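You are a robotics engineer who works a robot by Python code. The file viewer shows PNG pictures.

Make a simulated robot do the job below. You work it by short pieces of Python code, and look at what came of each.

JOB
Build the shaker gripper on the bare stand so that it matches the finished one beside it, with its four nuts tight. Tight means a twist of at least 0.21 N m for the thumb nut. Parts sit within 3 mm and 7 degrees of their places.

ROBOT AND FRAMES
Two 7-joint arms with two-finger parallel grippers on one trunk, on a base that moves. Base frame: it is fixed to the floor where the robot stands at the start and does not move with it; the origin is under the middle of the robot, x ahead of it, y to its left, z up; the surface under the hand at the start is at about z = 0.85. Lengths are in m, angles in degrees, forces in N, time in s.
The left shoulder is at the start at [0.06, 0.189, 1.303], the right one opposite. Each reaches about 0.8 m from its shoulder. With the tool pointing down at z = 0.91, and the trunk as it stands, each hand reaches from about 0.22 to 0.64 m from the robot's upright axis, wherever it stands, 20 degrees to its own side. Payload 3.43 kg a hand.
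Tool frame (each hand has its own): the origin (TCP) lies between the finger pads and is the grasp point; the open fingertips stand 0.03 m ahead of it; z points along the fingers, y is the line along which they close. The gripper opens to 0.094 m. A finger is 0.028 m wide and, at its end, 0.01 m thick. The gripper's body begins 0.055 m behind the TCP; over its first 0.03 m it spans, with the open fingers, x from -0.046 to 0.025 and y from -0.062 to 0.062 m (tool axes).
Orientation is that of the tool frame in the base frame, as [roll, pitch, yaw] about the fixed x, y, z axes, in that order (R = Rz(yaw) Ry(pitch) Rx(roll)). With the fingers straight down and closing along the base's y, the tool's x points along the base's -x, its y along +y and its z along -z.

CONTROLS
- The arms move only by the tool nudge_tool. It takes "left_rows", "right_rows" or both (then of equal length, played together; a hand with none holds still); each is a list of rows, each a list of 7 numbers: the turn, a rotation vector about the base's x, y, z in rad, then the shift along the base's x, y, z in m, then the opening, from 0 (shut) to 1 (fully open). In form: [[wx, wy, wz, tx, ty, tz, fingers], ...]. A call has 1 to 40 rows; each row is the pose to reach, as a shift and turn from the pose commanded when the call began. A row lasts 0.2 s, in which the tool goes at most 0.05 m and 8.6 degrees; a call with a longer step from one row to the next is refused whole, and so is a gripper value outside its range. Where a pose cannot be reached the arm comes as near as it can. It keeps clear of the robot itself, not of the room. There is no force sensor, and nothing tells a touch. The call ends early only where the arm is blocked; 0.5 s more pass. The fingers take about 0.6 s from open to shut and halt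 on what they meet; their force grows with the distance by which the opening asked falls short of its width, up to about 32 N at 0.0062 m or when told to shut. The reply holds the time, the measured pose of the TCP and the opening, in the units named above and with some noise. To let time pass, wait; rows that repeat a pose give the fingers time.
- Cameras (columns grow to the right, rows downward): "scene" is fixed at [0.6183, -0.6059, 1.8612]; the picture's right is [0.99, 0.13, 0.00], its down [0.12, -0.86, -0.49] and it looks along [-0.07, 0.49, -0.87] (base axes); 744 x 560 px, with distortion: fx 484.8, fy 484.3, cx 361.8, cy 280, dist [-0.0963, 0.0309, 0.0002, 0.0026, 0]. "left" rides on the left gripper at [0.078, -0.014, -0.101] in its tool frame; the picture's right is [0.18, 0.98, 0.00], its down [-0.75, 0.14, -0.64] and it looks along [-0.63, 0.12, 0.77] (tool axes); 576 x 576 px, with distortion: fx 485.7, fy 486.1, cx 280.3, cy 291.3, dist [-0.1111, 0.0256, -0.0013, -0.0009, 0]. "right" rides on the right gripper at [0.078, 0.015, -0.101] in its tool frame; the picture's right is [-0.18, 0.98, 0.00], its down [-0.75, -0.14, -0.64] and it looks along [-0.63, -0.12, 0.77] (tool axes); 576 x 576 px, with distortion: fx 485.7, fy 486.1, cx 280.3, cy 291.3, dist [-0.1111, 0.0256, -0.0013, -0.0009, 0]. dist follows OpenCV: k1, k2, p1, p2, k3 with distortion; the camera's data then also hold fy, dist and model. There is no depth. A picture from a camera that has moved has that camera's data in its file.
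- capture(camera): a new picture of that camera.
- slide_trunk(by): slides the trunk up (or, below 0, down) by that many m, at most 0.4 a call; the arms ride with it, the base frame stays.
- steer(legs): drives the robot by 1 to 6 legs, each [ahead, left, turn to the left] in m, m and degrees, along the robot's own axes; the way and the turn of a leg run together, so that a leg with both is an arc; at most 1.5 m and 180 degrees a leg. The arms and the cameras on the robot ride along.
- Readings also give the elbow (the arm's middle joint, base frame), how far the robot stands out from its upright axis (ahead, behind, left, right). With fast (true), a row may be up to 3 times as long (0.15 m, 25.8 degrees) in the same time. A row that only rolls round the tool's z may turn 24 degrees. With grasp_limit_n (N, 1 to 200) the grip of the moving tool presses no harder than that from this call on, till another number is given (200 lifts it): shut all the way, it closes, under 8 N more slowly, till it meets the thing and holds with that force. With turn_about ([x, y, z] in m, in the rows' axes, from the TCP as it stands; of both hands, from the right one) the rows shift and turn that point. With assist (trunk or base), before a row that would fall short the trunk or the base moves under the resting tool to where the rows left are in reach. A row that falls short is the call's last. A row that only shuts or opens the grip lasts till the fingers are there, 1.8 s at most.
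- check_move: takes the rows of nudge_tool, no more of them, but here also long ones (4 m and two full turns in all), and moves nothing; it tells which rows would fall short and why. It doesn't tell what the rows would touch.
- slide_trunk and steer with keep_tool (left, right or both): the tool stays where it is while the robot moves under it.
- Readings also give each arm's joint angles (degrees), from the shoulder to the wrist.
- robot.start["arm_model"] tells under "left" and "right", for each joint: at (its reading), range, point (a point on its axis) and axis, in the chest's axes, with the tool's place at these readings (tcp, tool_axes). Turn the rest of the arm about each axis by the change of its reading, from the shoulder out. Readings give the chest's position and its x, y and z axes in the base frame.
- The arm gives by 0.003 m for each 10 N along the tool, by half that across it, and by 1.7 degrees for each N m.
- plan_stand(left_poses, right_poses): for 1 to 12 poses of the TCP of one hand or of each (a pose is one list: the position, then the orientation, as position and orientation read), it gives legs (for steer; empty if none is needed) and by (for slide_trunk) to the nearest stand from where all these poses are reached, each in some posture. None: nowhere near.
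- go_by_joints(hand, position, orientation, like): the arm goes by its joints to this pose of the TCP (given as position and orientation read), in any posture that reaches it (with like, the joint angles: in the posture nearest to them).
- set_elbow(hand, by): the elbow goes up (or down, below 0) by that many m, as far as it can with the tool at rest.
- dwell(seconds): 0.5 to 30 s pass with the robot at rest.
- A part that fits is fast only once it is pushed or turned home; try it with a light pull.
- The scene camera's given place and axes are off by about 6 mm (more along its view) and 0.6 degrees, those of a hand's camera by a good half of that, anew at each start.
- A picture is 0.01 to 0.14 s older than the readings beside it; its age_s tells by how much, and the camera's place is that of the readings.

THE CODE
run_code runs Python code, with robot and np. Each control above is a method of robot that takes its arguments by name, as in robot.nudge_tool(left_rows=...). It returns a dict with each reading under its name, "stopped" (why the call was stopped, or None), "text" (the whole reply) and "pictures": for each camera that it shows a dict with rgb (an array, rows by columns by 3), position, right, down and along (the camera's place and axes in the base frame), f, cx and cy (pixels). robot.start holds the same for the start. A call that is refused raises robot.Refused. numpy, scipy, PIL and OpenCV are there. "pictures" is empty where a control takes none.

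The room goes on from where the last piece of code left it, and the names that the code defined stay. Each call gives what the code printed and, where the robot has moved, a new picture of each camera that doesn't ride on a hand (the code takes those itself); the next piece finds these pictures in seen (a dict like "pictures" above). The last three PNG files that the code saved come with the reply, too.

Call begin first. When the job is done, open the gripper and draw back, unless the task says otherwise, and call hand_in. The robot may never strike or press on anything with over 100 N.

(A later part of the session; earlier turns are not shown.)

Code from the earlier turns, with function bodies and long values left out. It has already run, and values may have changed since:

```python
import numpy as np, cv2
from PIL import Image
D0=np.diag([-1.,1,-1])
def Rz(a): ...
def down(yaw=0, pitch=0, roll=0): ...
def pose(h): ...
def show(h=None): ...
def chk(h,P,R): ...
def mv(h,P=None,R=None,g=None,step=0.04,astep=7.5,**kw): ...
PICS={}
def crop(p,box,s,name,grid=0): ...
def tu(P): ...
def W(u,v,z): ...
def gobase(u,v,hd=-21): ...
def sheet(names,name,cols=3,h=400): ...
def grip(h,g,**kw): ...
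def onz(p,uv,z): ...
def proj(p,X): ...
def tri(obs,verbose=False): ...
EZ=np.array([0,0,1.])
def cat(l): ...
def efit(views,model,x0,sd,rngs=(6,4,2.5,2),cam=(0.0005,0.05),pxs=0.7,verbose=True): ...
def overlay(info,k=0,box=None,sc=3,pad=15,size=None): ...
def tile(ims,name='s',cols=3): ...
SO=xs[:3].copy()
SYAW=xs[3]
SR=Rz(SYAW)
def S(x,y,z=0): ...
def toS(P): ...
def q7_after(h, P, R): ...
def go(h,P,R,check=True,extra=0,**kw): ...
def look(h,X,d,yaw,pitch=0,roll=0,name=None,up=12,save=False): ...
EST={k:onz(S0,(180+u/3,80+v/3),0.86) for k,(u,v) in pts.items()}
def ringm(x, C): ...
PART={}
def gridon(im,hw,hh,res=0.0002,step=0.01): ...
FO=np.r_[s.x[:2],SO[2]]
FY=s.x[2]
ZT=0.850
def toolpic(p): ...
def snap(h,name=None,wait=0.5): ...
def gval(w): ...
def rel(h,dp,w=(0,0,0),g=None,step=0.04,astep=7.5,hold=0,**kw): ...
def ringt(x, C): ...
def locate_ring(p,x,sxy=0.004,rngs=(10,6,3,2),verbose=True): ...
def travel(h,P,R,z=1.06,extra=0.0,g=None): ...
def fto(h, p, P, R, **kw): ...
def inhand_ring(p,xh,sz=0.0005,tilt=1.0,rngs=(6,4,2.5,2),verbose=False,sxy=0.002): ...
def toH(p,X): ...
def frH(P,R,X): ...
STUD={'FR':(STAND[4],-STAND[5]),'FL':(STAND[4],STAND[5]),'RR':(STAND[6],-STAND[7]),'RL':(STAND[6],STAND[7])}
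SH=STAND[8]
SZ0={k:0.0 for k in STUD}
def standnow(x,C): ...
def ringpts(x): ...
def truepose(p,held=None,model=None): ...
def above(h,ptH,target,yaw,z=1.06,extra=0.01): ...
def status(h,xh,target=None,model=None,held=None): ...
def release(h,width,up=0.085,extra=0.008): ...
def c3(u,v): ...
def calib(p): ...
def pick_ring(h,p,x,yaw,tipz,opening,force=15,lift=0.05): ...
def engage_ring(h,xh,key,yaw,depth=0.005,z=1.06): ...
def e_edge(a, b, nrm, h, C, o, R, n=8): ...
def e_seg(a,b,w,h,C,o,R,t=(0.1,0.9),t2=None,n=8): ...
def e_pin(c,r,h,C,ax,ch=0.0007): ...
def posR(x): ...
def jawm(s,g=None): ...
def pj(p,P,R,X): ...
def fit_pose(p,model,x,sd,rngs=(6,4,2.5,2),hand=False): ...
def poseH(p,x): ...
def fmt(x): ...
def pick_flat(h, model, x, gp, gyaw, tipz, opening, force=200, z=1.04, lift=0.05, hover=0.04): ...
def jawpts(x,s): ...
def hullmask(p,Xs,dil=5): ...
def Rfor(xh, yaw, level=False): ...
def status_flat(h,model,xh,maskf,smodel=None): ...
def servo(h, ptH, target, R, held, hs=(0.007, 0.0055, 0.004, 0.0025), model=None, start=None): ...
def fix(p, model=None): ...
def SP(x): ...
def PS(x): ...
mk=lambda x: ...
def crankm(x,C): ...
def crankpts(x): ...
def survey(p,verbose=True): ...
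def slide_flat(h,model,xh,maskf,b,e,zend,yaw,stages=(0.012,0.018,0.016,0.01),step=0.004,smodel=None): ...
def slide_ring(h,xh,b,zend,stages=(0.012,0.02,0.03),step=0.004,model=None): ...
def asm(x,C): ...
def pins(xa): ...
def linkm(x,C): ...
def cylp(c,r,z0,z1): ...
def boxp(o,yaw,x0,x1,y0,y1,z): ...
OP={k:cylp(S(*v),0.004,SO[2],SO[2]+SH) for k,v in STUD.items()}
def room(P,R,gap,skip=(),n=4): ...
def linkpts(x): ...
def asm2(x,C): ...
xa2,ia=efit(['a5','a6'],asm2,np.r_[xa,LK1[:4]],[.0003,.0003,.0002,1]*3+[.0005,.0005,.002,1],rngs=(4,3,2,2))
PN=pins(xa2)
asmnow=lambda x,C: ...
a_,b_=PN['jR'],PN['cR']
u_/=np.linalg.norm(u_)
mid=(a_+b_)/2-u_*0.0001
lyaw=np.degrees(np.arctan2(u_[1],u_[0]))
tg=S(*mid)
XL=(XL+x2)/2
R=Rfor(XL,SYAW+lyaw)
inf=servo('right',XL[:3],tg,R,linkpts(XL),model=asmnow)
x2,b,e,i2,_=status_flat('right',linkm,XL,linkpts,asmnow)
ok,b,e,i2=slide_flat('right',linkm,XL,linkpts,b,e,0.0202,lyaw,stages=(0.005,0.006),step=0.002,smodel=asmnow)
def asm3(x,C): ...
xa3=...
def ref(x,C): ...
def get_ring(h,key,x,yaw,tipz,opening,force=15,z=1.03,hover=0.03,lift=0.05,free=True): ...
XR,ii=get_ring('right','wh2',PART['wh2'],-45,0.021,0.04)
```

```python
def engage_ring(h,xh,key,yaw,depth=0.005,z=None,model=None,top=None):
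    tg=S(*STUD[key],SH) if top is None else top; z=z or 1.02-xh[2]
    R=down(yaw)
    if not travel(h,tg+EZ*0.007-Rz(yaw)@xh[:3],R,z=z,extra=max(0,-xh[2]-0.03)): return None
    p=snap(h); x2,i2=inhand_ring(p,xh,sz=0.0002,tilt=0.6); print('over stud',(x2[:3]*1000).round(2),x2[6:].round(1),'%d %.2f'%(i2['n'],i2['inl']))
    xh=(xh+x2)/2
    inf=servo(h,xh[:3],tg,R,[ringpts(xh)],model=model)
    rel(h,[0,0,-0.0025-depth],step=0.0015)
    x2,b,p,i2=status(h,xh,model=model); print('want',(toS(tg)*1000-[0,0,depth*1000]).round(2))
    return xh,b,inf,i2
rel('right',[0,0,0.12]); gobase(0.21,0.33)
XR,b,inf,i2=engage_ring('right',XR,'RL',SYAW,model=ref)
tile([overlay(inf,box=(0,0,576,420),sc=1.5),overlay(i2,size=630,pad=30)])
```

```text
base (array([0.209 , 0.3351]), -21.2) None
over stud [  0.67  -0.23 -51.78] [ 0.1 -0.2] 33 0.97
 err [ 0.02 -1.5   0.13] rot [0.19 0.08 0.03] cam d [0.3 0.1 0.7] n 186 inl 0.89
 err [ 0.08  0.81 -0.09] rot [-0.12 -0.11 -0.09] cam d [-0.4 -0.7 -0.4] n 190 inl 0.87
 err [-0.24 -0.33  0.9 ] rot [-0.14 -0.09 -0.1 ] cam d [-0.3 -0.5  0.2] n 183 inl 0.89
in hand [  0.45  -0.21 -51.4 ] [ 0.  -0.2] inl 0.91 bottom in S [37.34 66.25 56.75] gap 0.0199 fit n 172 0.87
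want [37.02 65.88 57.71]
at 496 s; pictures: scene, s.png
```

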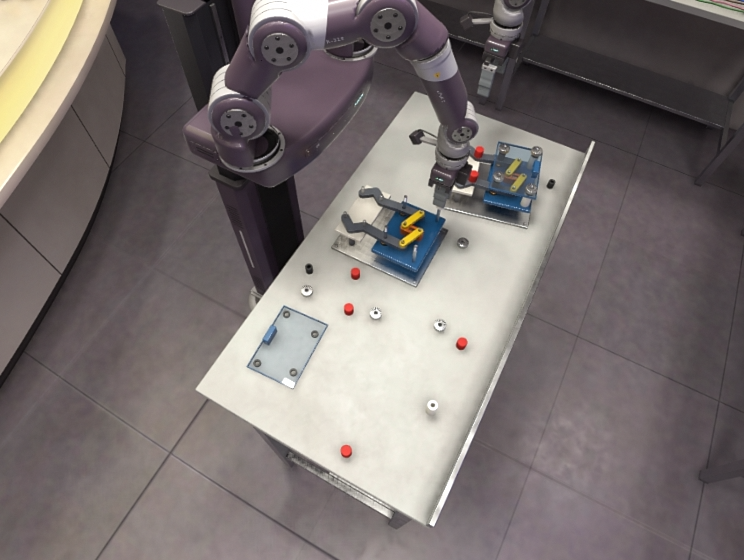

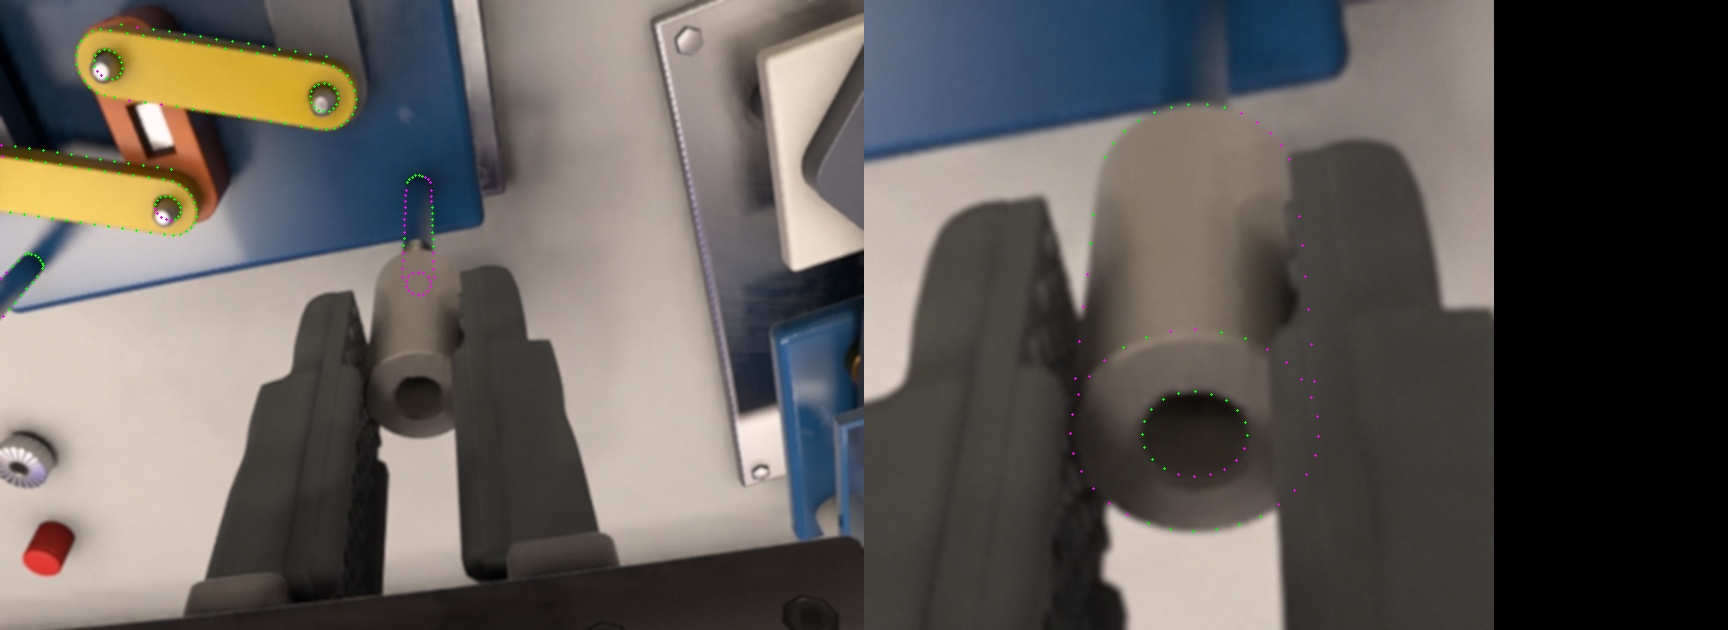

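```python
print(room(S(*STUD['RL'],0.0518),down(SYAW),0.029,('RL',)))
ok,b,i2=slide_ring('right',XR,b,0.0008,stages=(0.012,0.018,0.018,0.01),model=ref)
assert ok
release('right',0.0206,up=0.07); SZ0['RL']=0.043; OP['RL']=np.vstack([OP['RL'],cylp(S(*STUD['RL']),0.0103,SO[2],SO[2]+0.042)])
p=snap('right','chk')
go('right',W(0.62,0.1,1.06),down(-21)); gobase(0.245,0.28)
XR,ii=get_ring('right','wh1',PART['wh1'],-35,0.021,0.04)
tile([p['rgb'][:450],overlay(ii[-1],size=450,pad=25)])
```

```text
[('LK1', 13.4), ('jL', 18.4), ('plate', 21.8), ('LK2', 25.7)]
in hand [  0.26  -0.25 -51.35] [-0. -0.] inl 0.95 bottom in S [37.08 66.12 45.95] gap 0.0199 fit n 160 0.86
in hand [  0.27  -0.25 -51.42] [0.1 0. ] inl 0.94 bottom in S [36.99 66.18 27.97] gap 0.0199 fit n 139 0.83
in hand [  0.31  -0.23 -51.5 ] [0.1 0. ] inl 0.82 bottom in S [36.81 66.33 10.52] gap 0.0199 fit n 115 0.86
in hand [  0.43  -0.31 -51.68] [0.  0.1] inl 0.71 bottom in S [37.12 66.03  0.67] gap 0.0199 fit n 115 0.86
base (array([0.2467, 0.279 ]), -21.0) None
room [('lip', 48.1), ('red3', 114.7), ('nut3', 141.0), ('red4', 142.5)]
seen [ 0.7213 -0.3239  0.8501  0.0412  0.0103  0.0043] free [ 0.7212 -0.3238  0.8501  0.0413  0.0103  0.0045] 64 0.94
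at grasp [ 0.7216 -0.3242  0.9001] [ -0.98   0.3  -49.71] 0.73
again [ -0.73   0.06 -49.6 ]
shut 0.0196 [ -0.3   -0.2  -49.53] [ 0.  -0.5] 0.75
lifted 0.0196 [ -0.21   0.01 -49.44] [ 0.3 -0.7] 0.97
at 520 s; pictures: scene, s.png
```

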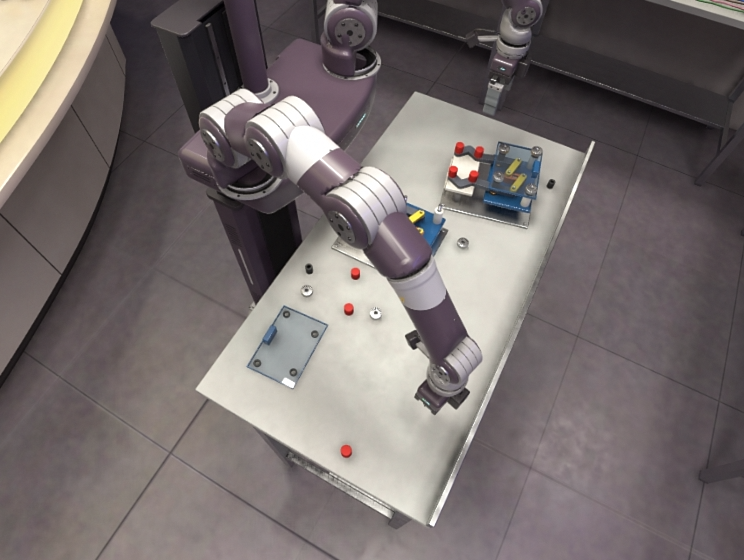

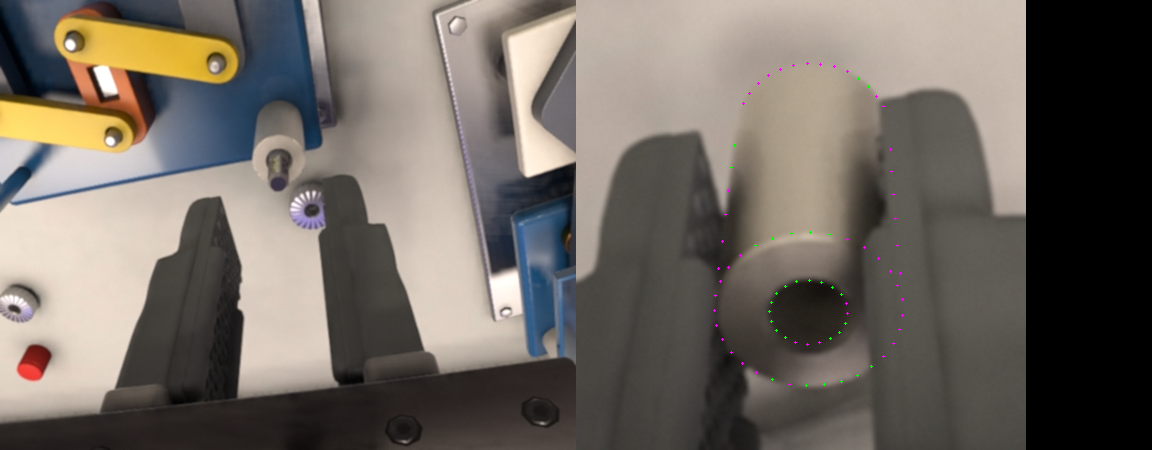

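```python
rel('right',[0,0,0.12]); gobase(0.21,0.33)
print(room(S(*STUD['RR'],0.0495),down(SYAW),0.029,('RR',)))
XR,b,inf,i2=engage_ring('right',XR,'RR',SYAW,model=ref)
assert b[2]<SH*1000-3
ok,b,i2=slide_ring('right',XR,b,0.0008,stages=(0.012,0.018,0.018,0.01),model=ref)
assert ok
release('right',0.0206,up=0.07); SZ0['RR']=0.043; OP['RR']=np.vstack([OP['RR'],cylp(S(*STUD['RR']),0.0103,SO[2],SO[2]+0.042)])
p=snap('right','chk')
go('right',W(0.55,-0.02,1.10),down(-21)); gobase(0.265,0.42)
x=np.r_[EST['blk2'][:2],ZT,0.0225,0.0088,0.0045]
for yw in(-21,-8,20,60,-60,-98): print(yw,room([x[0],x[1],ZT+0.037],down(yw),0.032,('blk2',)))
print(room([x[0],x[1],ZT+0.037],down(-8),0.032,('blk2',)))
pb=look('left',x[:3],0.30,-90,0,up=16,name='bk')
tile([p['rgb'][:450]]+([pb['rgb'][:450]] if pb else []))
```

```text
base (array([0.2121, 0.3377]), -21.2) None
[('LK2', 9.1), ('jR', 17.7), ('plate', 19.5), ('cR', 30.9)]
over stud [ -0.27  -0.06 -49.41] [ 0.1 -0.8] 32 0.97
 err [-1.9  -1.87 -0.1 ] rot [-0.12  0.02 -0.07] cam d [-0.8 -0.6 -0. ] n 123 inl 0.87
 err [-0.77  0.34 -0.22] rot [-0.11  0.05 -0.04] cam d [-0.1 -0.1  0.4] n 117 inl 0.87
 err [0.55 0.8  0.9 ] rot [-0.15  0.09 -0.09] cam d [-0.3 -0.2 -0.4] n 117 inl 0.87
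in hand [ -0.41  -0.02 -49.26] [ 0.1 -0.7] inl 0.97 bottom in S [ 36.34 -66.62  58.26] gap 0.0196 fit n 116 0.88
want [ 37.02 -65.88  57.71]
in hand [ -0.54  -0.04 -49.15] [ 0.1 -0.7] inl 0.97 bottom in S [ 36.19 -66.39  46.02] gap 0.0196 fit n 117 0.87
in hand [ -0.54  -0.09 -49.17] [ 0.1 -0.7] inl 1.00 bottom in S [ 36.25 -66.4   28.02] gap 0.0196 fit n 115 0.86
in hand [ -0.56  -0.11 -49.39] [0.1 0.9] inl 0.83 bottom in S [ 36.3  -66.37  10.19] gap 0.0196 fit n 106 0.89
in hand [ -0.39  -0.25 -49.31] [-0.4 -0.8] inl 0.72 bottom in S [ 36.54 -66.43   1.45] gap 0.0196 fit n 119 0.87
base (array([0.2643, 0.4155]), -21.0) None
-21 [('fincover', 0.0), ('finbase', 26.8), ('lip', 31.5), ('finjaws', 56.7)]
-8 [('fincover', 0.0), ('lip', 27.3), ('finbase', 32.2), ('finjaws', 62.8)]
20 [('fincover', 0.0), ('finbase', 21.7), ('lip', 27.0), ('finjaws', 56.6)]
60 [('fincover', 0.0), ('finbase', 17.0), ('lip', 26.2), ('finjaws', 89.3)]
-60 [('fincover', 0.0), ('finbase', 17.1), ('lip', 27.0), ('finjaws', 84.7)]
-98 [('fincover', 0.0), ('finbase', 20.1), ('lip', 25.5), ('finjaws', 103.0)]
[('fincover', 0.0), ('lip', 27.3), ('finbase', 32.2), ('finjaws', 62.8)]
at 547 s; pictures: scene, s.png
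```

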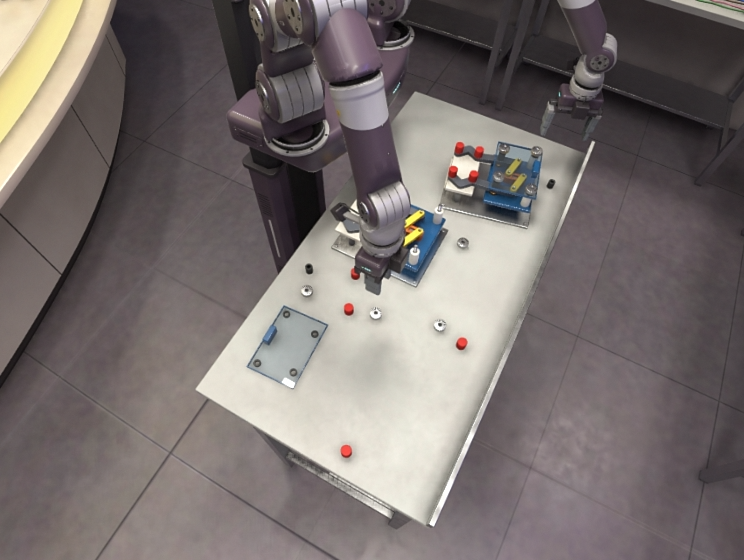

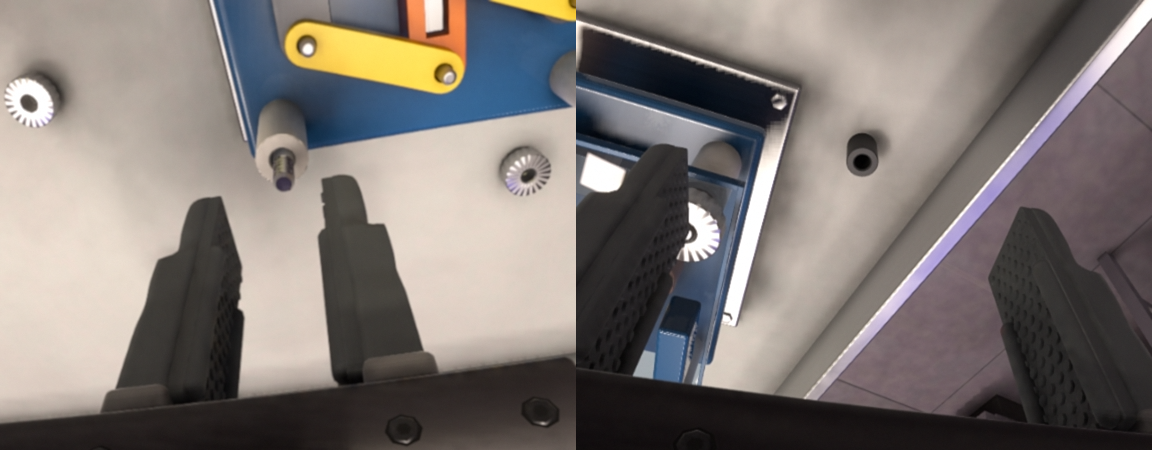

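```python
toF=lambda P:((np.array(P)-FO)@Rz(FY)*1000).round(1)
x,i0=locate_ring(pb,x,sxy=0.003); xf,i1=efit([pb,'f4'],ringm,x,[.002,.002,.0002,.002,.001,.0005]); print(xf,toF(xf[:3])); BLK2=xf.copy()
tri([('f4',(523,196)),('bk',(170,184))],1)
for z in(0.953,0.955,0.957): print(z,toF(onz('f4',(523,196),z)),toF(onz('bk',(170,184),z)),toF(onz('f4',(327,77),z)),toF(onz('f4',(185,286),z)),toF(onz('f1',(463,176),z)))
print('lip',[tu(onz('bk',uv,0.85)).round(3) for uv in[(200,385),(370,160),(500,10)]],[tu(onz('bk',uv,z)).round(3) for z in(0.88,0.9,0.92) for uv in[(230,397),(545,55)]])
print('lip top',tu(tri([('bk',(400,205)),('bk',(400,205))]))) if 0 else None
go('left',W(0.66,0.58,1.10),down(-21),g=gval(0.03))
P_,R_=pose('left'); tgt=P_+EZ*0.075
pr=look('right',tgt,0.36,69,45,up=12,name='gl'); show()
tile([overlay(i1,0,size=450)]+([pr['rgb'][:450]] if pr else []))
```

```text
fit n 28 inl 0.54 med 0.71
fit n 136 inl 0.93 med 0.17
[1.0001 0.337  0.8499 0.0208 0.0089 0.0048] [107.4  70.1 -59.4]
[0.9492 0.3563 0.954 ] [[1.1, -1.9], [-0.5, 2.6]]
0.953 [55.9 80.4 43.6] [54.2 82.6 43.6] [-62.4  81.7  43.6] [-60.9 -88.7  43.6] [-62.3  83.6  43.6]
0.955 [53.9 81.4 45.6] [54.3 83.8 45.6] [-63.1  82.7  45.6] [-61.6 -85.8  45.6] [-63.2  82.7  45.6]
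0.957 [51.9 82.4 47.6] [54.4 84.9 47.6] [-63.7  83.7  47.6] [-62.3 -82.9  47.6] [-64.1  81.7  47.6]
lip [array([0.867, 0.449, 0.85 ]), array([0.861, 0.694, 0.85 ]), array([0.866, 0.798, 0.85 ])] [array([0.881, 0.484, 0.88 ]), array([0.886, 0.794, 0.88 ]), array([0.87 , 0.507, 0.9  ]), array([0.875, 0.792, 0.9  ]), array([0.859, 0.53 , 0.92 ]), array([0.864, 0.79 , 0.92 ])]
[0.734 0.108 1.271] right hand would fall short: row 12 (row 12: joint 3, 6 at its end (1 is at the shoulder); short by 0.03 m and 8.0 degrees; another posture of the arm reaches the last pose; with assist the robot look
left [0.8261, 0.3028, 1.1015] [180.0, 0.2, 158.8] gap 0.0302 q [-3.9, 11.5, 36.4, 102.4, 0.0, 29.3, 3.9]
right [0.5832, -0.1605, 1.0994] [-179.9, -0.1, 159.4] gap 0.0288 q [30.5, 10.8, 35.6, 106.4, -0.3, 27.1, -30.7]
t 550.0 base [0.3954, 0.293, -21.0] chest [0.3967, 0.2908, 1.2899] stopped None
at 550 s; pictures: scene, s.png
```

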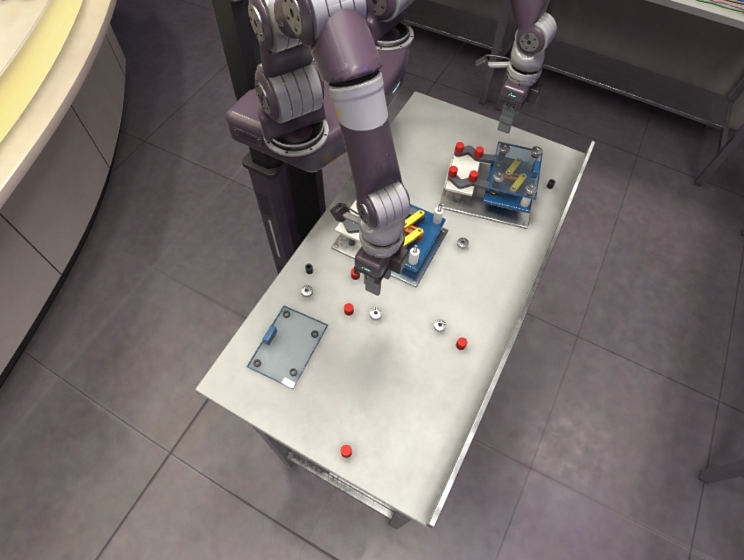

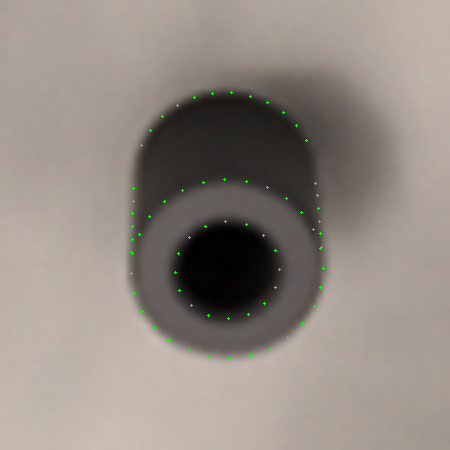

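```python
go('left',W(0.66,0.50,1.04),down(-21))
P_,R_=pose('left'); tgt=P_+EZ*0.07
pr=look('right',tgt,0.36,69,38,up=8,name='gl'); show()
if pr:
    im=np.array(crop(pr,(80,0,500,420),2.2,None)); 
    P_,R_=pose('left')
    def dr(X,col):
        uv=(proj(pr,P_+np.array(X)@R_.T)+.5-[80,0])*2.2-.5; cv2.polylines(im,[uv.round().astype(np.int32)],True,col,1)
    for y,col in((0,(255,0,0)),(-0.062,(0,255,0))): dr([(-.046,y,-.055),(.025,y,-.055),(.025,y,-.085),(-.046,y,-.085)],col)
    dr([(-.06,0,-.085),(-.06,0,-.14)],(0,255,255))
    Image.fromarray(im).save('s.png')
```

```text
left [0.7959, 0.2316, 1.0409] [180.0, 0.1, 158.8] gap 0.0302 q [-16.8, 20.4, 47.9, 89.8, -0.1, 21.8, 17.0]
right [0.7016, 0.042, 1.2093] [179.8, 37.8, -111.2] gap 0.0288 q [10.6, 3.2, 35.2, 105.8, 47.5, 54.8, -135.5]
t 556.1 base [0.3954, 0.293, -21.0] chest [0.3957, 0.2919, 1.3101] stopped None
at 556 s; pictures: scene, s.png
```

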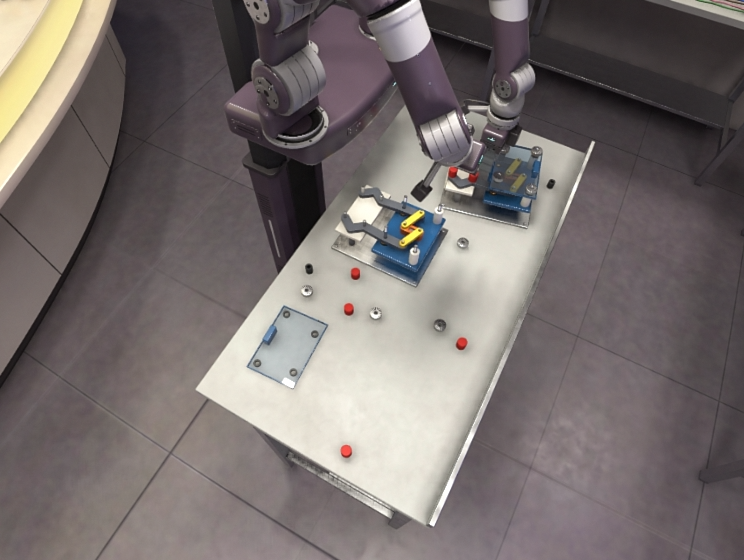

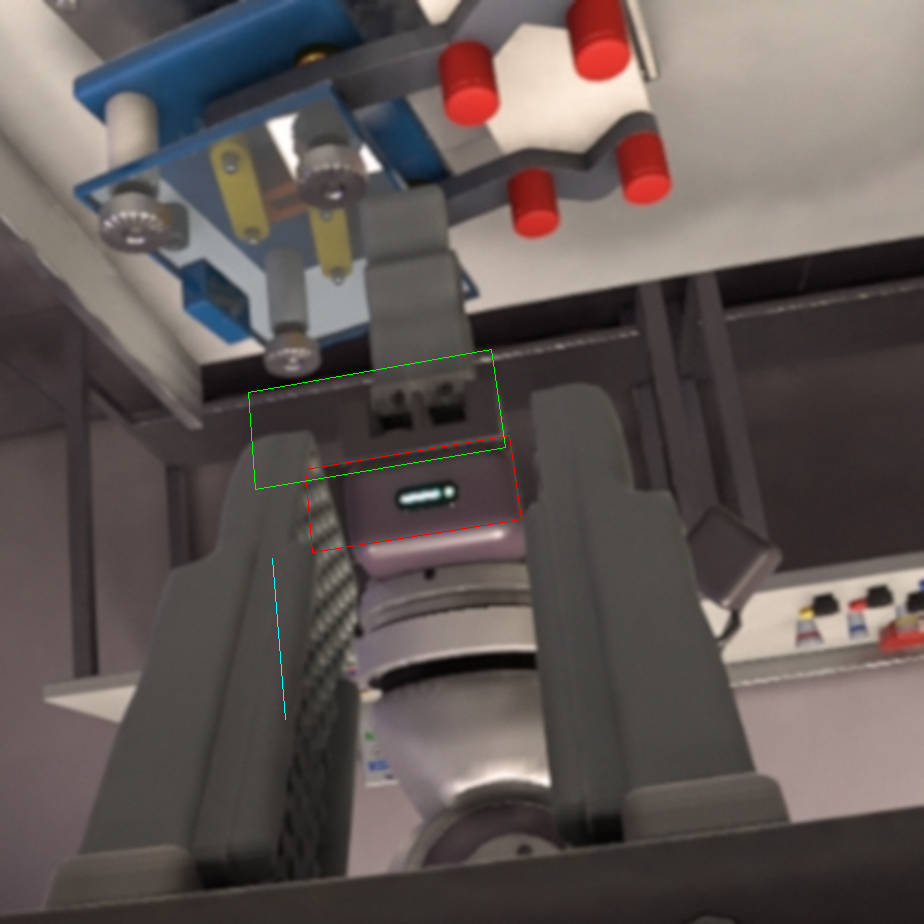

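```python
grip('right',1.0); pr=snap('right','gl')
def gshape(pr):
    im=np.array(crop(pr,(60,60,420,380),2.4,None)); P_,R_=pose('left')
    def dr(X,col):
        uv=(proj(pr,P_+np.array(X)@R_.T)+.5-[60,60])*2.4-.5; cv2.polylines(im,[uv.round().astype(np.int32)],True,col,1)
    dr([(-.046,0,-.055),(.025,0,-.055),(.025,0,-.085),(-.046,0,-.085)],(255,0,0)); dr([(-.06,0,-.085),(-.06,0,-.14)],(0,255,255))
    dr([(-.046,-.062,-.055),(-.046,.062,-.055),(-.046,.062,-.085),(-.046,-.062,-.085)],(0,255,0))
    return cv2.convertScaleAbs(im,alpha=1.6)
a=gshape(pr)
go('left',pose('left')[0],down(-100)); pr2=snap('right'); b_=gshape(pr2)
tile([a,b_])
```

```text
at 561 s; pictures: scene, s.png
```

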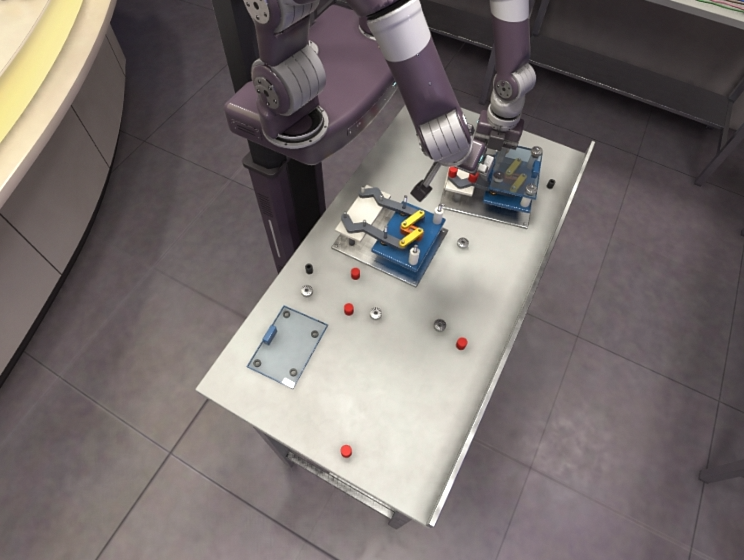

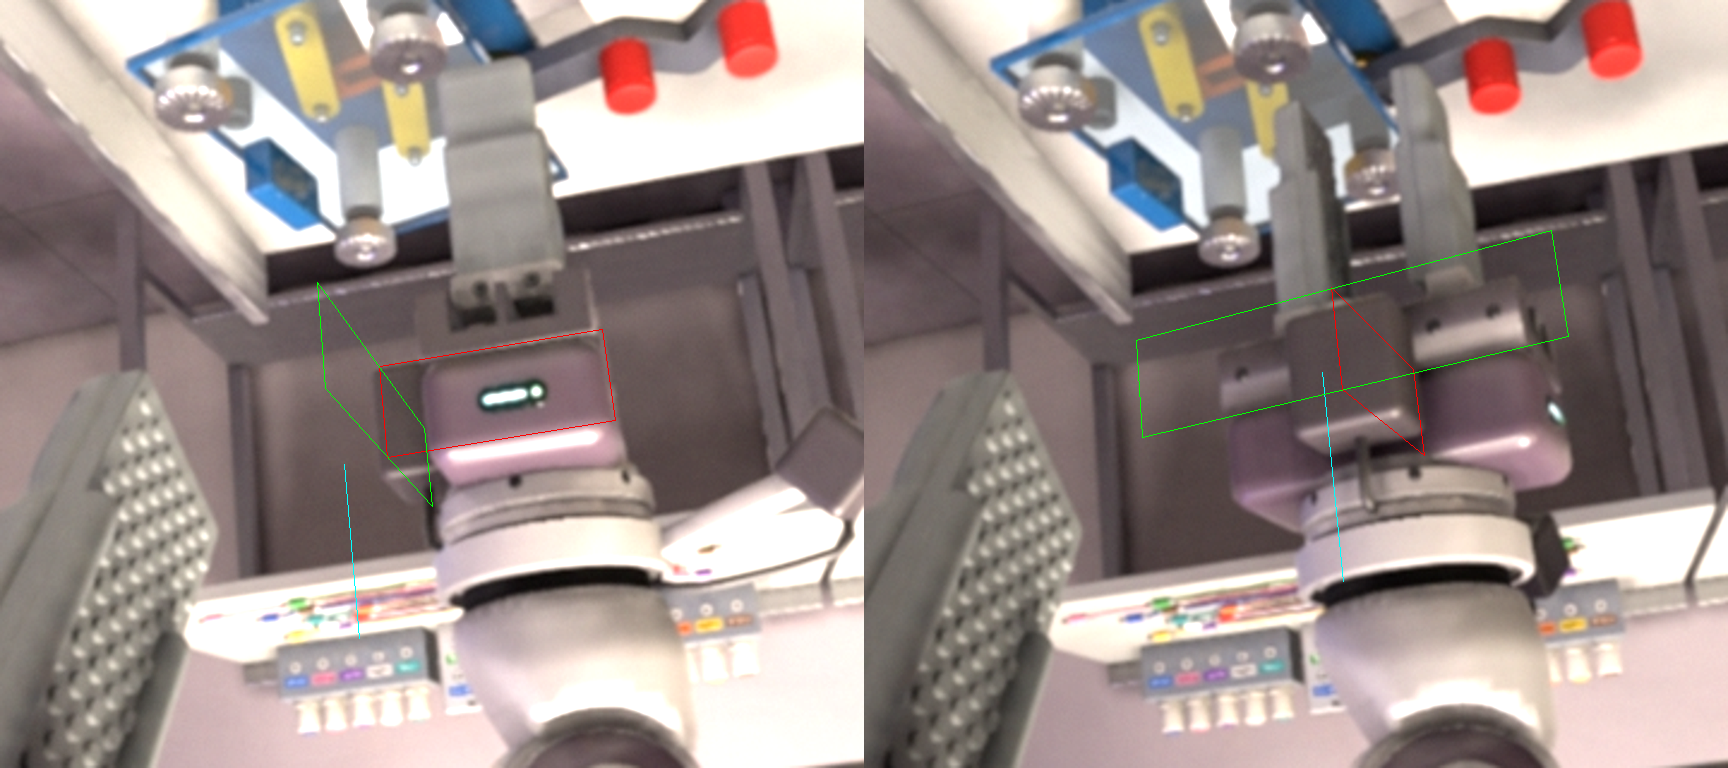

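```python
def room(P,R,gap,skip=(),n=4):
    g=gap/2; B=[((-.014,.014),(g,g+.01),(0.0,.03)),((-.0165,.0165),(g,g+.018),(-.055,.013))]
    yb=max(0.052,g+0.018)
    B+=[(b[0],(-b[1][1],-b[1][0]),b[2]) for b in B]+[((-.027,.027),(-yb,yb),(-.11,-.055)),((-.046,0),(-.019,.019),(-.11,-.055)),((-.05,.05),(-.05,.05),(-.2,-.11)),((.03,.105),(-.04,.04),(-.14,-.08))]
    out=[]
    for k,X in OP.items():
        if k in skip: continue
        l=(X-np.array(P))@R; out.append((round(1000*min(np.linalg.norm(np.maximum(0,np.maximum(np.array(b)[:,0]-l,l-np.array(b)[:,1])),axis=1).min() for b in B),1),k))
    return [(k,float(d)) for d,k in sorted(out)[:n]]
FW=lambda x,y:FO+Rz(FY)@[x,y,0]
OP['fincover']=np.vstack([boxp(FO,FY,-0.064,0.0545,-0.084,0.084,z) for z in(0.90,0.91,0.93,0.951,0.956)]+[cylp(FW(*v),0.0135,0.955,0.973) for v in STUD.values()]+[boxp(FO,FY,0.04,0.056,-0.02,0.02,z) for z in(0.965,0.978)])
OP['lip']=np.array([W(0.862,v,z) for v in np.arange(-0.25,0.84,0.008) for z in(0.86,0.88,0.90,0.92)])
go('right',W(0.58,0.0,1.12),down(-21))
yw=-178; off=0.004
P=np.r_[BLK2[:2],ZT+0.04]-Rz(yw)@[off,0,0]
for dz in(0,0.02,0.05,0.08): print(room(P+EZ*dz,down(yw),0.032,('blk2',)))
print(go('left',P*[1,1,0]+EZ*1.05,down(yw),g=gval(0.032))); show('left')
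print(chk('left',P,down(yw))['text'])
```

```text
[('fincover', 8.6), ('lip', 17.3), ('finbase', 33.3), ('finjaws', 122.8)]
[('fincover', 12.5), ('lip', 17.3), ('finbase', 39.9), ('finjaws', 123.4)]
[('lip', 18.7), ('fincover', 26.4), ('finbase', 61.7), ('finjaws', 129.8)]
[('lip', 30.1), ('fincover', 37.2), ('finbase', 88.5), ('finjaws', 142.3)]
True
left [1.002, 0.3367, 1.0501] [179.7, -0.1, 2.0] gap 0.0319 q [8.5, 47.1, 28.7, 59.4, 0.5, 44.6, -165.7]
t 566.5 base [0.3954, 0.293, -21.0] chest [0.3953, 0.2905, 1.3101] stopped None
every row is in reach
at 567 s; pictures: scene
```

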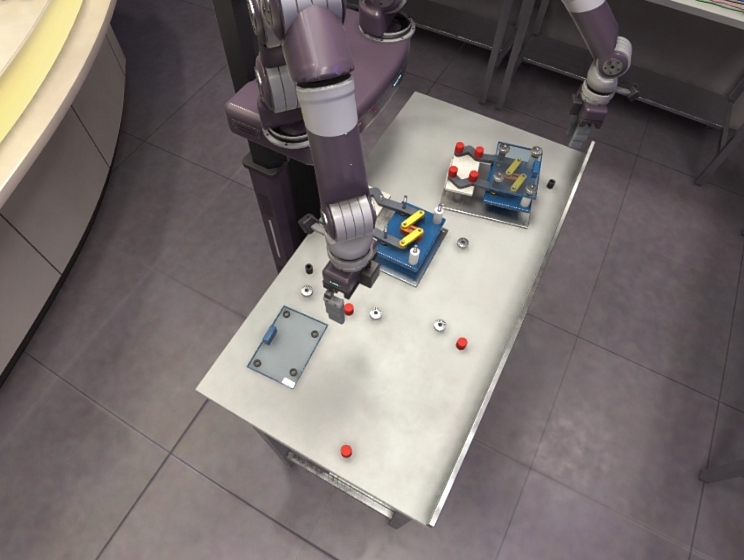

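```python
def pick_ring(h,p,x,yaw,tipz,opening,force=15,lift=0.05,off=0.0):
    o=np.array([off,0,0])
    fto(h,p,np.array([x[0],x[1],ZT+0.03+tipz])-Rz(yaw)@o,down(yaw),step=0.008,g=gval(opening))
    p=snap(h); xh,i1=inhand_ring(p,np.r_[toH(p,[x[0],x[1],ZT]),x[3:6],0,0],tilt=0); print('at grasp',p['fP'],(xh[:3]*1000).round(2),'%.2f'%i1['inl'])
    e=xh[:3]*[1,1,0]-o
    if np.linalg.norm(e)>0.004: return None,[i1]
    if np.linalg.norm(e)>0.0009:
        rel(h,Rz(yaw)@e); p=snap(h); xh,i1=inhand_ring(p,np.r_[off,0,ZT-p['fP'][2],x[3:6],0,0],tilt=0); print('again',(xh[:3]*1000).round(2))
    grip(h,0,grasp_limit_n=force); p=snap(h); xh,i2=inhand_ring(p,xh,sz=0.0003,tilt=0.6); print('shut',p['gap'],(xh[:3]*1000).round(2),xh[6:].round(1),'%.2f'%i2['inl'])
    rel(h,[0,0,lift],step=0.012); p=snap(h); x0=xh.copy(); x0[6:]=0; xh,i3=inhand_ring(p,x0,sz=0.0003); print('lifted',p['gap'],(xh[:3]*1000).round(2),xh[6:].round(1),'%.2f'%i3['inl'])
    return xh,[i1,i2,i3]
mv('left',P*[1,1,0]+EZ*0.935,down(yw),step=0.012)
p=snap('left'); x=BLK2.copy(); x[2]=ZT; x[3]=0.0215
x,i0=efit([p],ringm,x,[.002,.002,.0002,.001,.0004,.0004],cam=None); print(x,p['fP'])
XR,ii=pick_ring('left',p,x,yw,0.009,0.032,off=0.004,lift=0.09); del OP['blk2']
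tile([overlay(i0,box=(0,0,576,420),sc=1.3),overlay(ii[-1],size=546,pad=25)])
```

```text
fit n 68 inl 0.94 med 0.15
[1.0017 0.3377 0.85   0.0217 0.0088 0.0052] [1.0074 0.3382 0.9344]
at grasp [1.005  0.3382 0.8881] [  3.76  -0.01 -38.26] 0.88
shut 0.0162 [  4.49   0.02 -38.35] [-0.1  0.2] 0.70
lifted 0.0162 [  4.55   0.04 -38.4 ] [0.1 0.2] 0.93
at 576 s; pictures: scene, s.png
```

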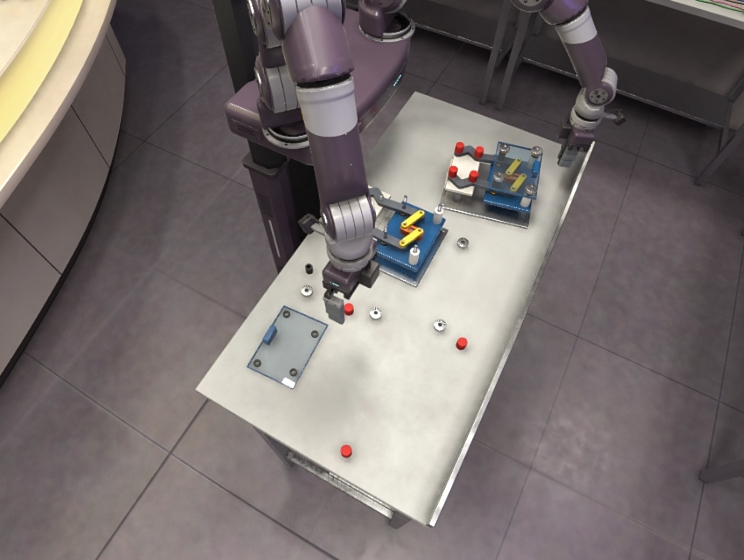

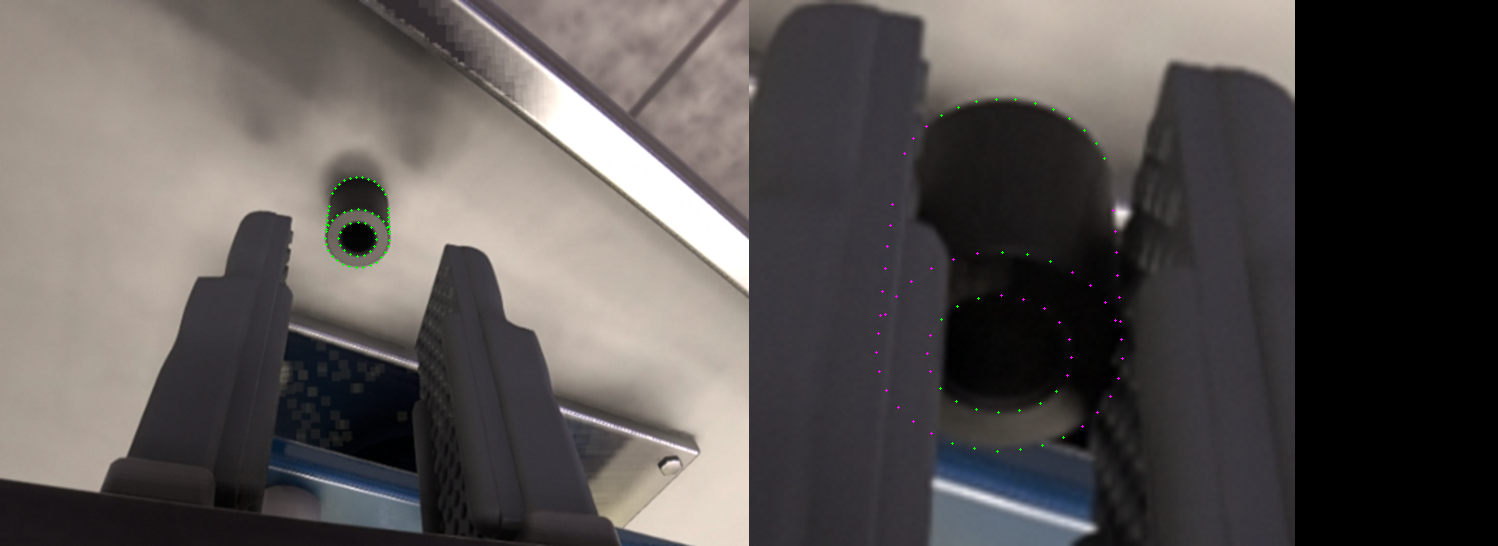

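```python
rel('left',[0,0,0.09],step=0.02)
assert go('left',W(0.68,0.58,1.08),down(SYAW),extra=0.01)
gobase(0.13,0.33)
print(room(S(*STUD['FL'],0.0192)-Rz(SYAW)@XR[:3],down(SYAW),0.026,('FL',)))
XR,b,inf,i2=engage_ring('left',XR,'FL',SYAW,model=ref); show('left')
assert b[2]<SH*1000-3
ok,b,i3=slide_ring('left',XR,b,0.0198,stages=(0.012,0.016,0.012),model=ref)
assert ok
release('left',0.0176,up=0.07); SZ0['FL']=0.043; OP['FL']=np.vstack([OP['FL'],cylp(S(*STUD['FL']),0.009,SO[2],SO[2]+0.042)])
p=snap('left','chk')
tile([overlay(inf,box=(0,0,576,420),sc=1.3),np.array(crop(p,(0,0,576,420),1.3,None))])
```

```text
base (array([0.1283, 0.3285]), -21.0) None
[('LK1', 16.8), ('cF', 22.3), ('plate', 27.6), ('jL', 33.2)]
over stud [  4.38   0.29 -38.47] [ 0.2 -0.3] 22 0.73
 err [ 0.79  3.65 -0.56] rot [ 0.23 -0.13 -0.29] cam d [-0.6  0.4 -0.5] n 169 inl 0.89
 err [ 0.34  0.71 -0.03] rot [ 0.13 -0.14  0.24] cam d [ 0.2 -1.1  0.2] n 170 inl 0.91
 err [ 0.06 -0.53 -0.02] rot [ 0.15 -0.19  0.23] cam d [-0.2 -0.9  0.5] n 166 inl 0.90
in hand [  4.74   0.16 -38.78] [ 0.2 -0.8] inl 0.91 bottom in S [-44.1   50.5   59.31] gap 0.0161 fit n 142 0.89
want [-44.81  49.9   57.71]
left [0.6092, 0.1383, 1.0077] [179.8, 0.1, 160.1] gap 0.0161 q [-27.0, 30.2, 45.4, 84.0, -0.4, 20.1, 28.7]
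t 592.9 base [0.2376, 0.2607, -21.0] chest [0.2398, 0.2605, 1.3114] stopped None
in hand [  4.76   0.15 -38.84] [ 0.6 -0.6] inl 0.81 bottom in S [-44.22  50.45  45.72] gap 0.0161 fit n 110 0.87
in hand [  4.56   0.17 -38.48] [0.3 0.4] inl 0.78 bottom in S [-44.4   49.5   29.64] gap 0.0161 fit n 105 0.89
in hand [  4.62   0.56 -38.44] [-0.1 -0.7] inl 0.60 bottom in S [-44.91  50.09  20.43] gap 0.0161 fit n 112 0.84
at 601 s; pictures: scene, s.png
```

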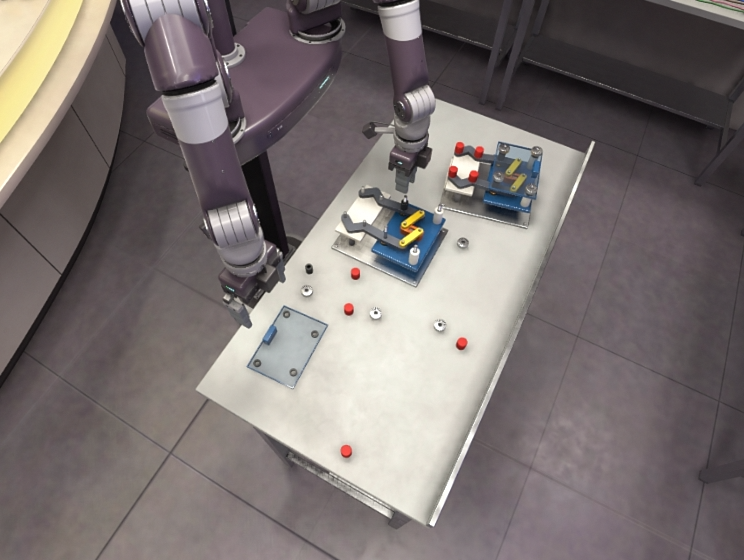

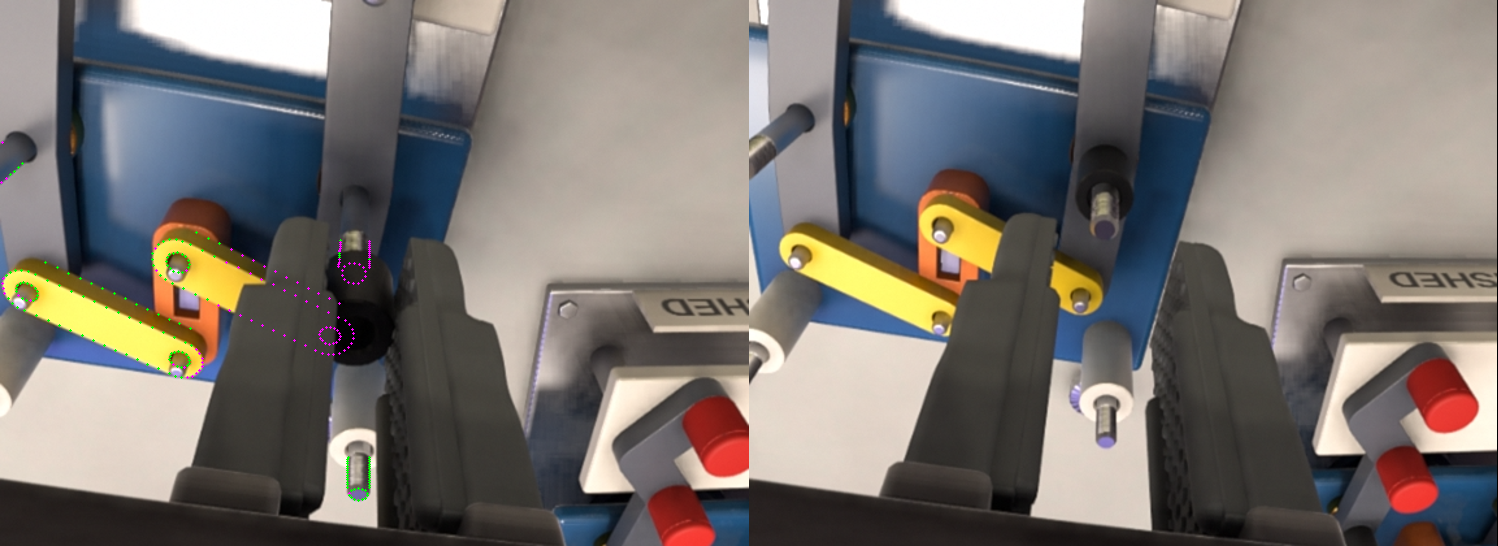

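```python
go('left',W(0.45,0.66,1.12),down(-21)); gobase(0.085,0.33)
x=np.r_[EST['blk1'][:2],ZT,0.0217,0.0088,0.0052]
XR,ii=get_ring('right','blk1',x,-21,0.007,0.032,lift=0.09); show('right')
assert XR is not None
XR,b,inf,i2=engage_ring('right',XR,'FR',SYAW,model=ref); show('right')
assert b[2]<SH*1000-3
ok,b,i3=slide_ring('right',XR,b,0.0198,stages=(0.012,0.016,0.012),model=ref)
assert ok
release('right',0.0176,up=0.07); SZ0['FR']=0.043; OP['FR']=np.vstack([OP['FR'],cylp(S(*STUD['FR']),0.009,SO[2],SO[2]+0.042)])
p=snap('right','chk')
tile([overlay(ii[0],size=546),np.array(crop(p,(0,0,576,420),1.3,None))])
```

```text
base (array([0.0817, 0.334 ]), -21.2) None
room [('nut1', 12.4), ('shelf', 53.5), ('sbase', 55.7), ('red1', 78.1)]
seen [ 0.4043 -0.0271  0.8498  0.0217  0.0088  0.0052] free [ 0.4044 -0.0272  0.8498  0.021   0.0088  0.0046] 59 0.92
at grasp [ 0.4032 -0.0288  0.8868] [ -0.11   1.25 -37.  ] 0.83
again [ -0.85  -0.57 -37.54]
shut 0.017 [ -1.45  -0.45 -37.66] [-0.1 -0.4] 0.90
lifted 0.017 [ -1.04  -0.42 -37.81] [ 0.1 -1.2] 0.95
right [0.4062, -0.0272, 0.9757] [-179.9, -0.1, 159.2] gap 0.017 q [5.0, 20.3, 55.8, 105.0, 4.3, -0.9, -9.6]
t 618.2 base [0.1963, 0.2824, -21.2] chest [0.1974, 0.2794, 1.2992] stopped None
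over stud [ -1.1   -0.38 -37.86] [ 0.2 -1.2] 23 0.96
 err [-1.05 -0.59  1.3 ] rot [ 0.08 -0.13 -0.1 ] cam d [-0.3 -0.3 -0.2] n 207 inl 0.94
 err [-0.78  1.16  0.07] rot [ 0.04 -0.16 -0.12] cam d [-0.6  0.1  0.2] n 204 inl 0.91
 err [-0.05  0.15 -0.39] rot [ 0.05 -0.19 -0.11] cam d [ 0.   0.1 -0.1] n 202 inl 0.93
in hand [ -1.    -0.4  -38.06] [ 0.2 -1. ] inl 1.00 bottom in S [-44.79 -50.26  58.1 ] gap 0.017 fit n 179 0.90
want [-44.81 -49.9   57.71]
right [0.579, 0.0436, 1.0061] [179.9, 0.2, 159.5] gap 0.017 q [-15.5, 47.3, 21.0, 93.7, 0.2, 17.7, 14.7]
t 628.9 base [0.1963, 0.2824, -21.2] chest [0.1975, 0.2802, 1.3232] stopped None
in hand [ -1.07  -0.39 -38.  ] [ 0.1 -1. ] inl 1.00 bottom in S [-44.79 -50.    46.66] gap 0.017 fit n 152 0.91
in hand [ -0.82  -0.51 -37.83] [-0.1 -0.2] inl 0.76 bottom in S [-44.46 -50.19  31.04] gap 0.017 fit n 135 0.88
in hand [ -1.13  -0.37 -37.85] [ 0.2 -0.3] inl 0.76 bottom in S [-44.78 -49.98  19.94] gap 0.017 fit n 135 0.90
at 637 s; pictures: scene, s.png
```

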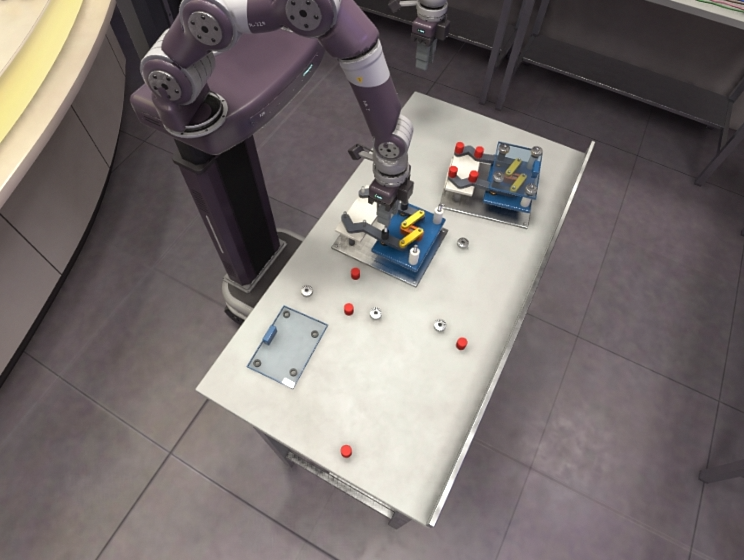

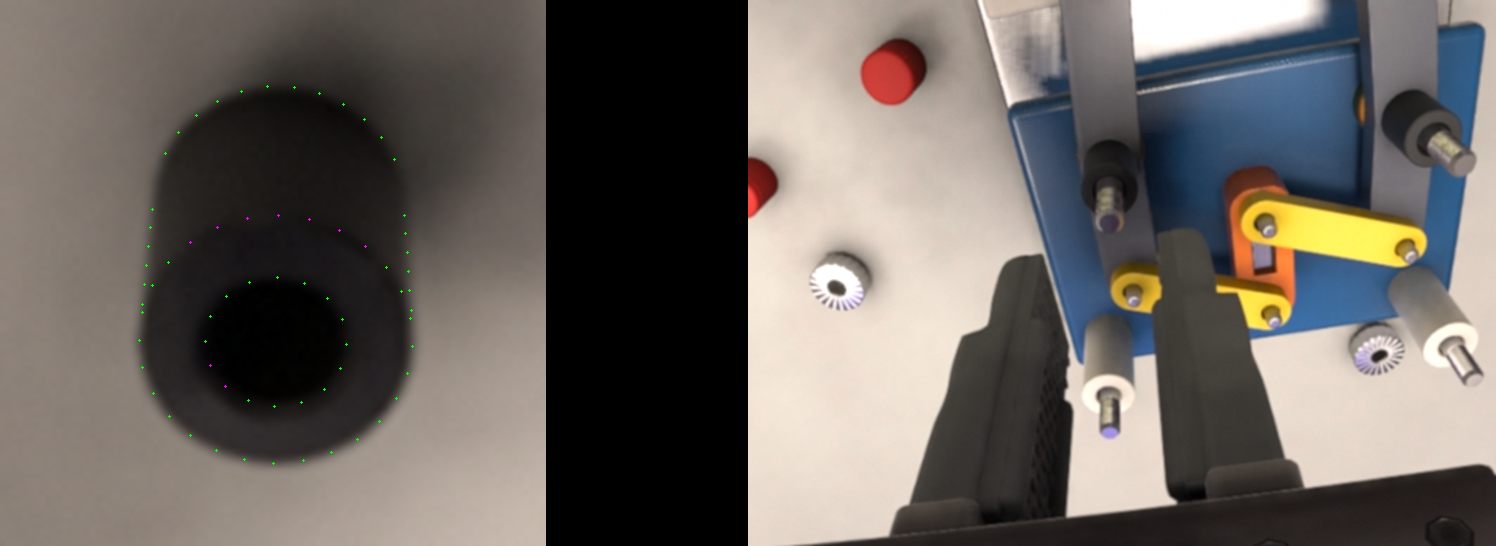

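```python
def finm(x,C):
    o=np.r_[x[0],x[1],x[2]]; R=Rz(x[3]); PF=lambda v:np.r_[o+R@v[:3],v[3]+x[3],0,0]; y=x[4:]
    return cat([crankm(PF(y[0:4]),C),jawm(1)(PF(y[4:8]),C),jawm(-1)(PF(y[8:12]),C),linkm(PF(y[12:16]),C),linkm(PF(y[16:20]),C)])
xf,if_=efit(['f1','f2','f3','f4','f5'],finm,np.r_[FO,FY,xa3],[.0005,.0005,0,.3]+[.0005,.0005,.002,1]*5,rngs=(4,3,2,2)); print(xf[:4]); print(xf[4:].reshape(5,4)*[1000,1000,1000,1])
grip('right',1.0)
c=np.array([0.40,-0.225,0.855])
go('right',W(0.5,0.05,1.08),down(0))
for n,yaw,d in[('v1',69,0.33),('v2',130,0.33),('v3',-21,0.33),('v4',-100,0.33)]: look('right',c,d,yaw,0,name=n,up=13)
show('right')
sheet([n for n in('v1','v2','v3','v4') if n in PICS],'s',cols=2,h=420)
```

```text
fit n 1943 inl 0.80 med 0.28
[ 0.8836  0.2826  0.9094 -8.2373]
[[ -0.2182  -0.2576   1.05     0.6067]
 [-45.065   49.7142   8.9311   5.9365]
 [-44.9533 -50.2203   8.9794  -5.8559]
 [ -9.701   24.6208  21.2012  69.2893]
 [  9.338  -25.2325  21.1561  69.0902]]
right [0.4257, -0.163, 1.0482] [-179.7, -0.1, 80.0] gap 0.0939 q [24.3, 30.5, 31.5, 102.3, -0.1, 16.1, 54.6]
t 662.9 base [0.1963, 0.2824, -21.2] chest [0.1975, 0.2781, 1.3232] stopped None
at 663 s; pictures: scene, s.png
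```

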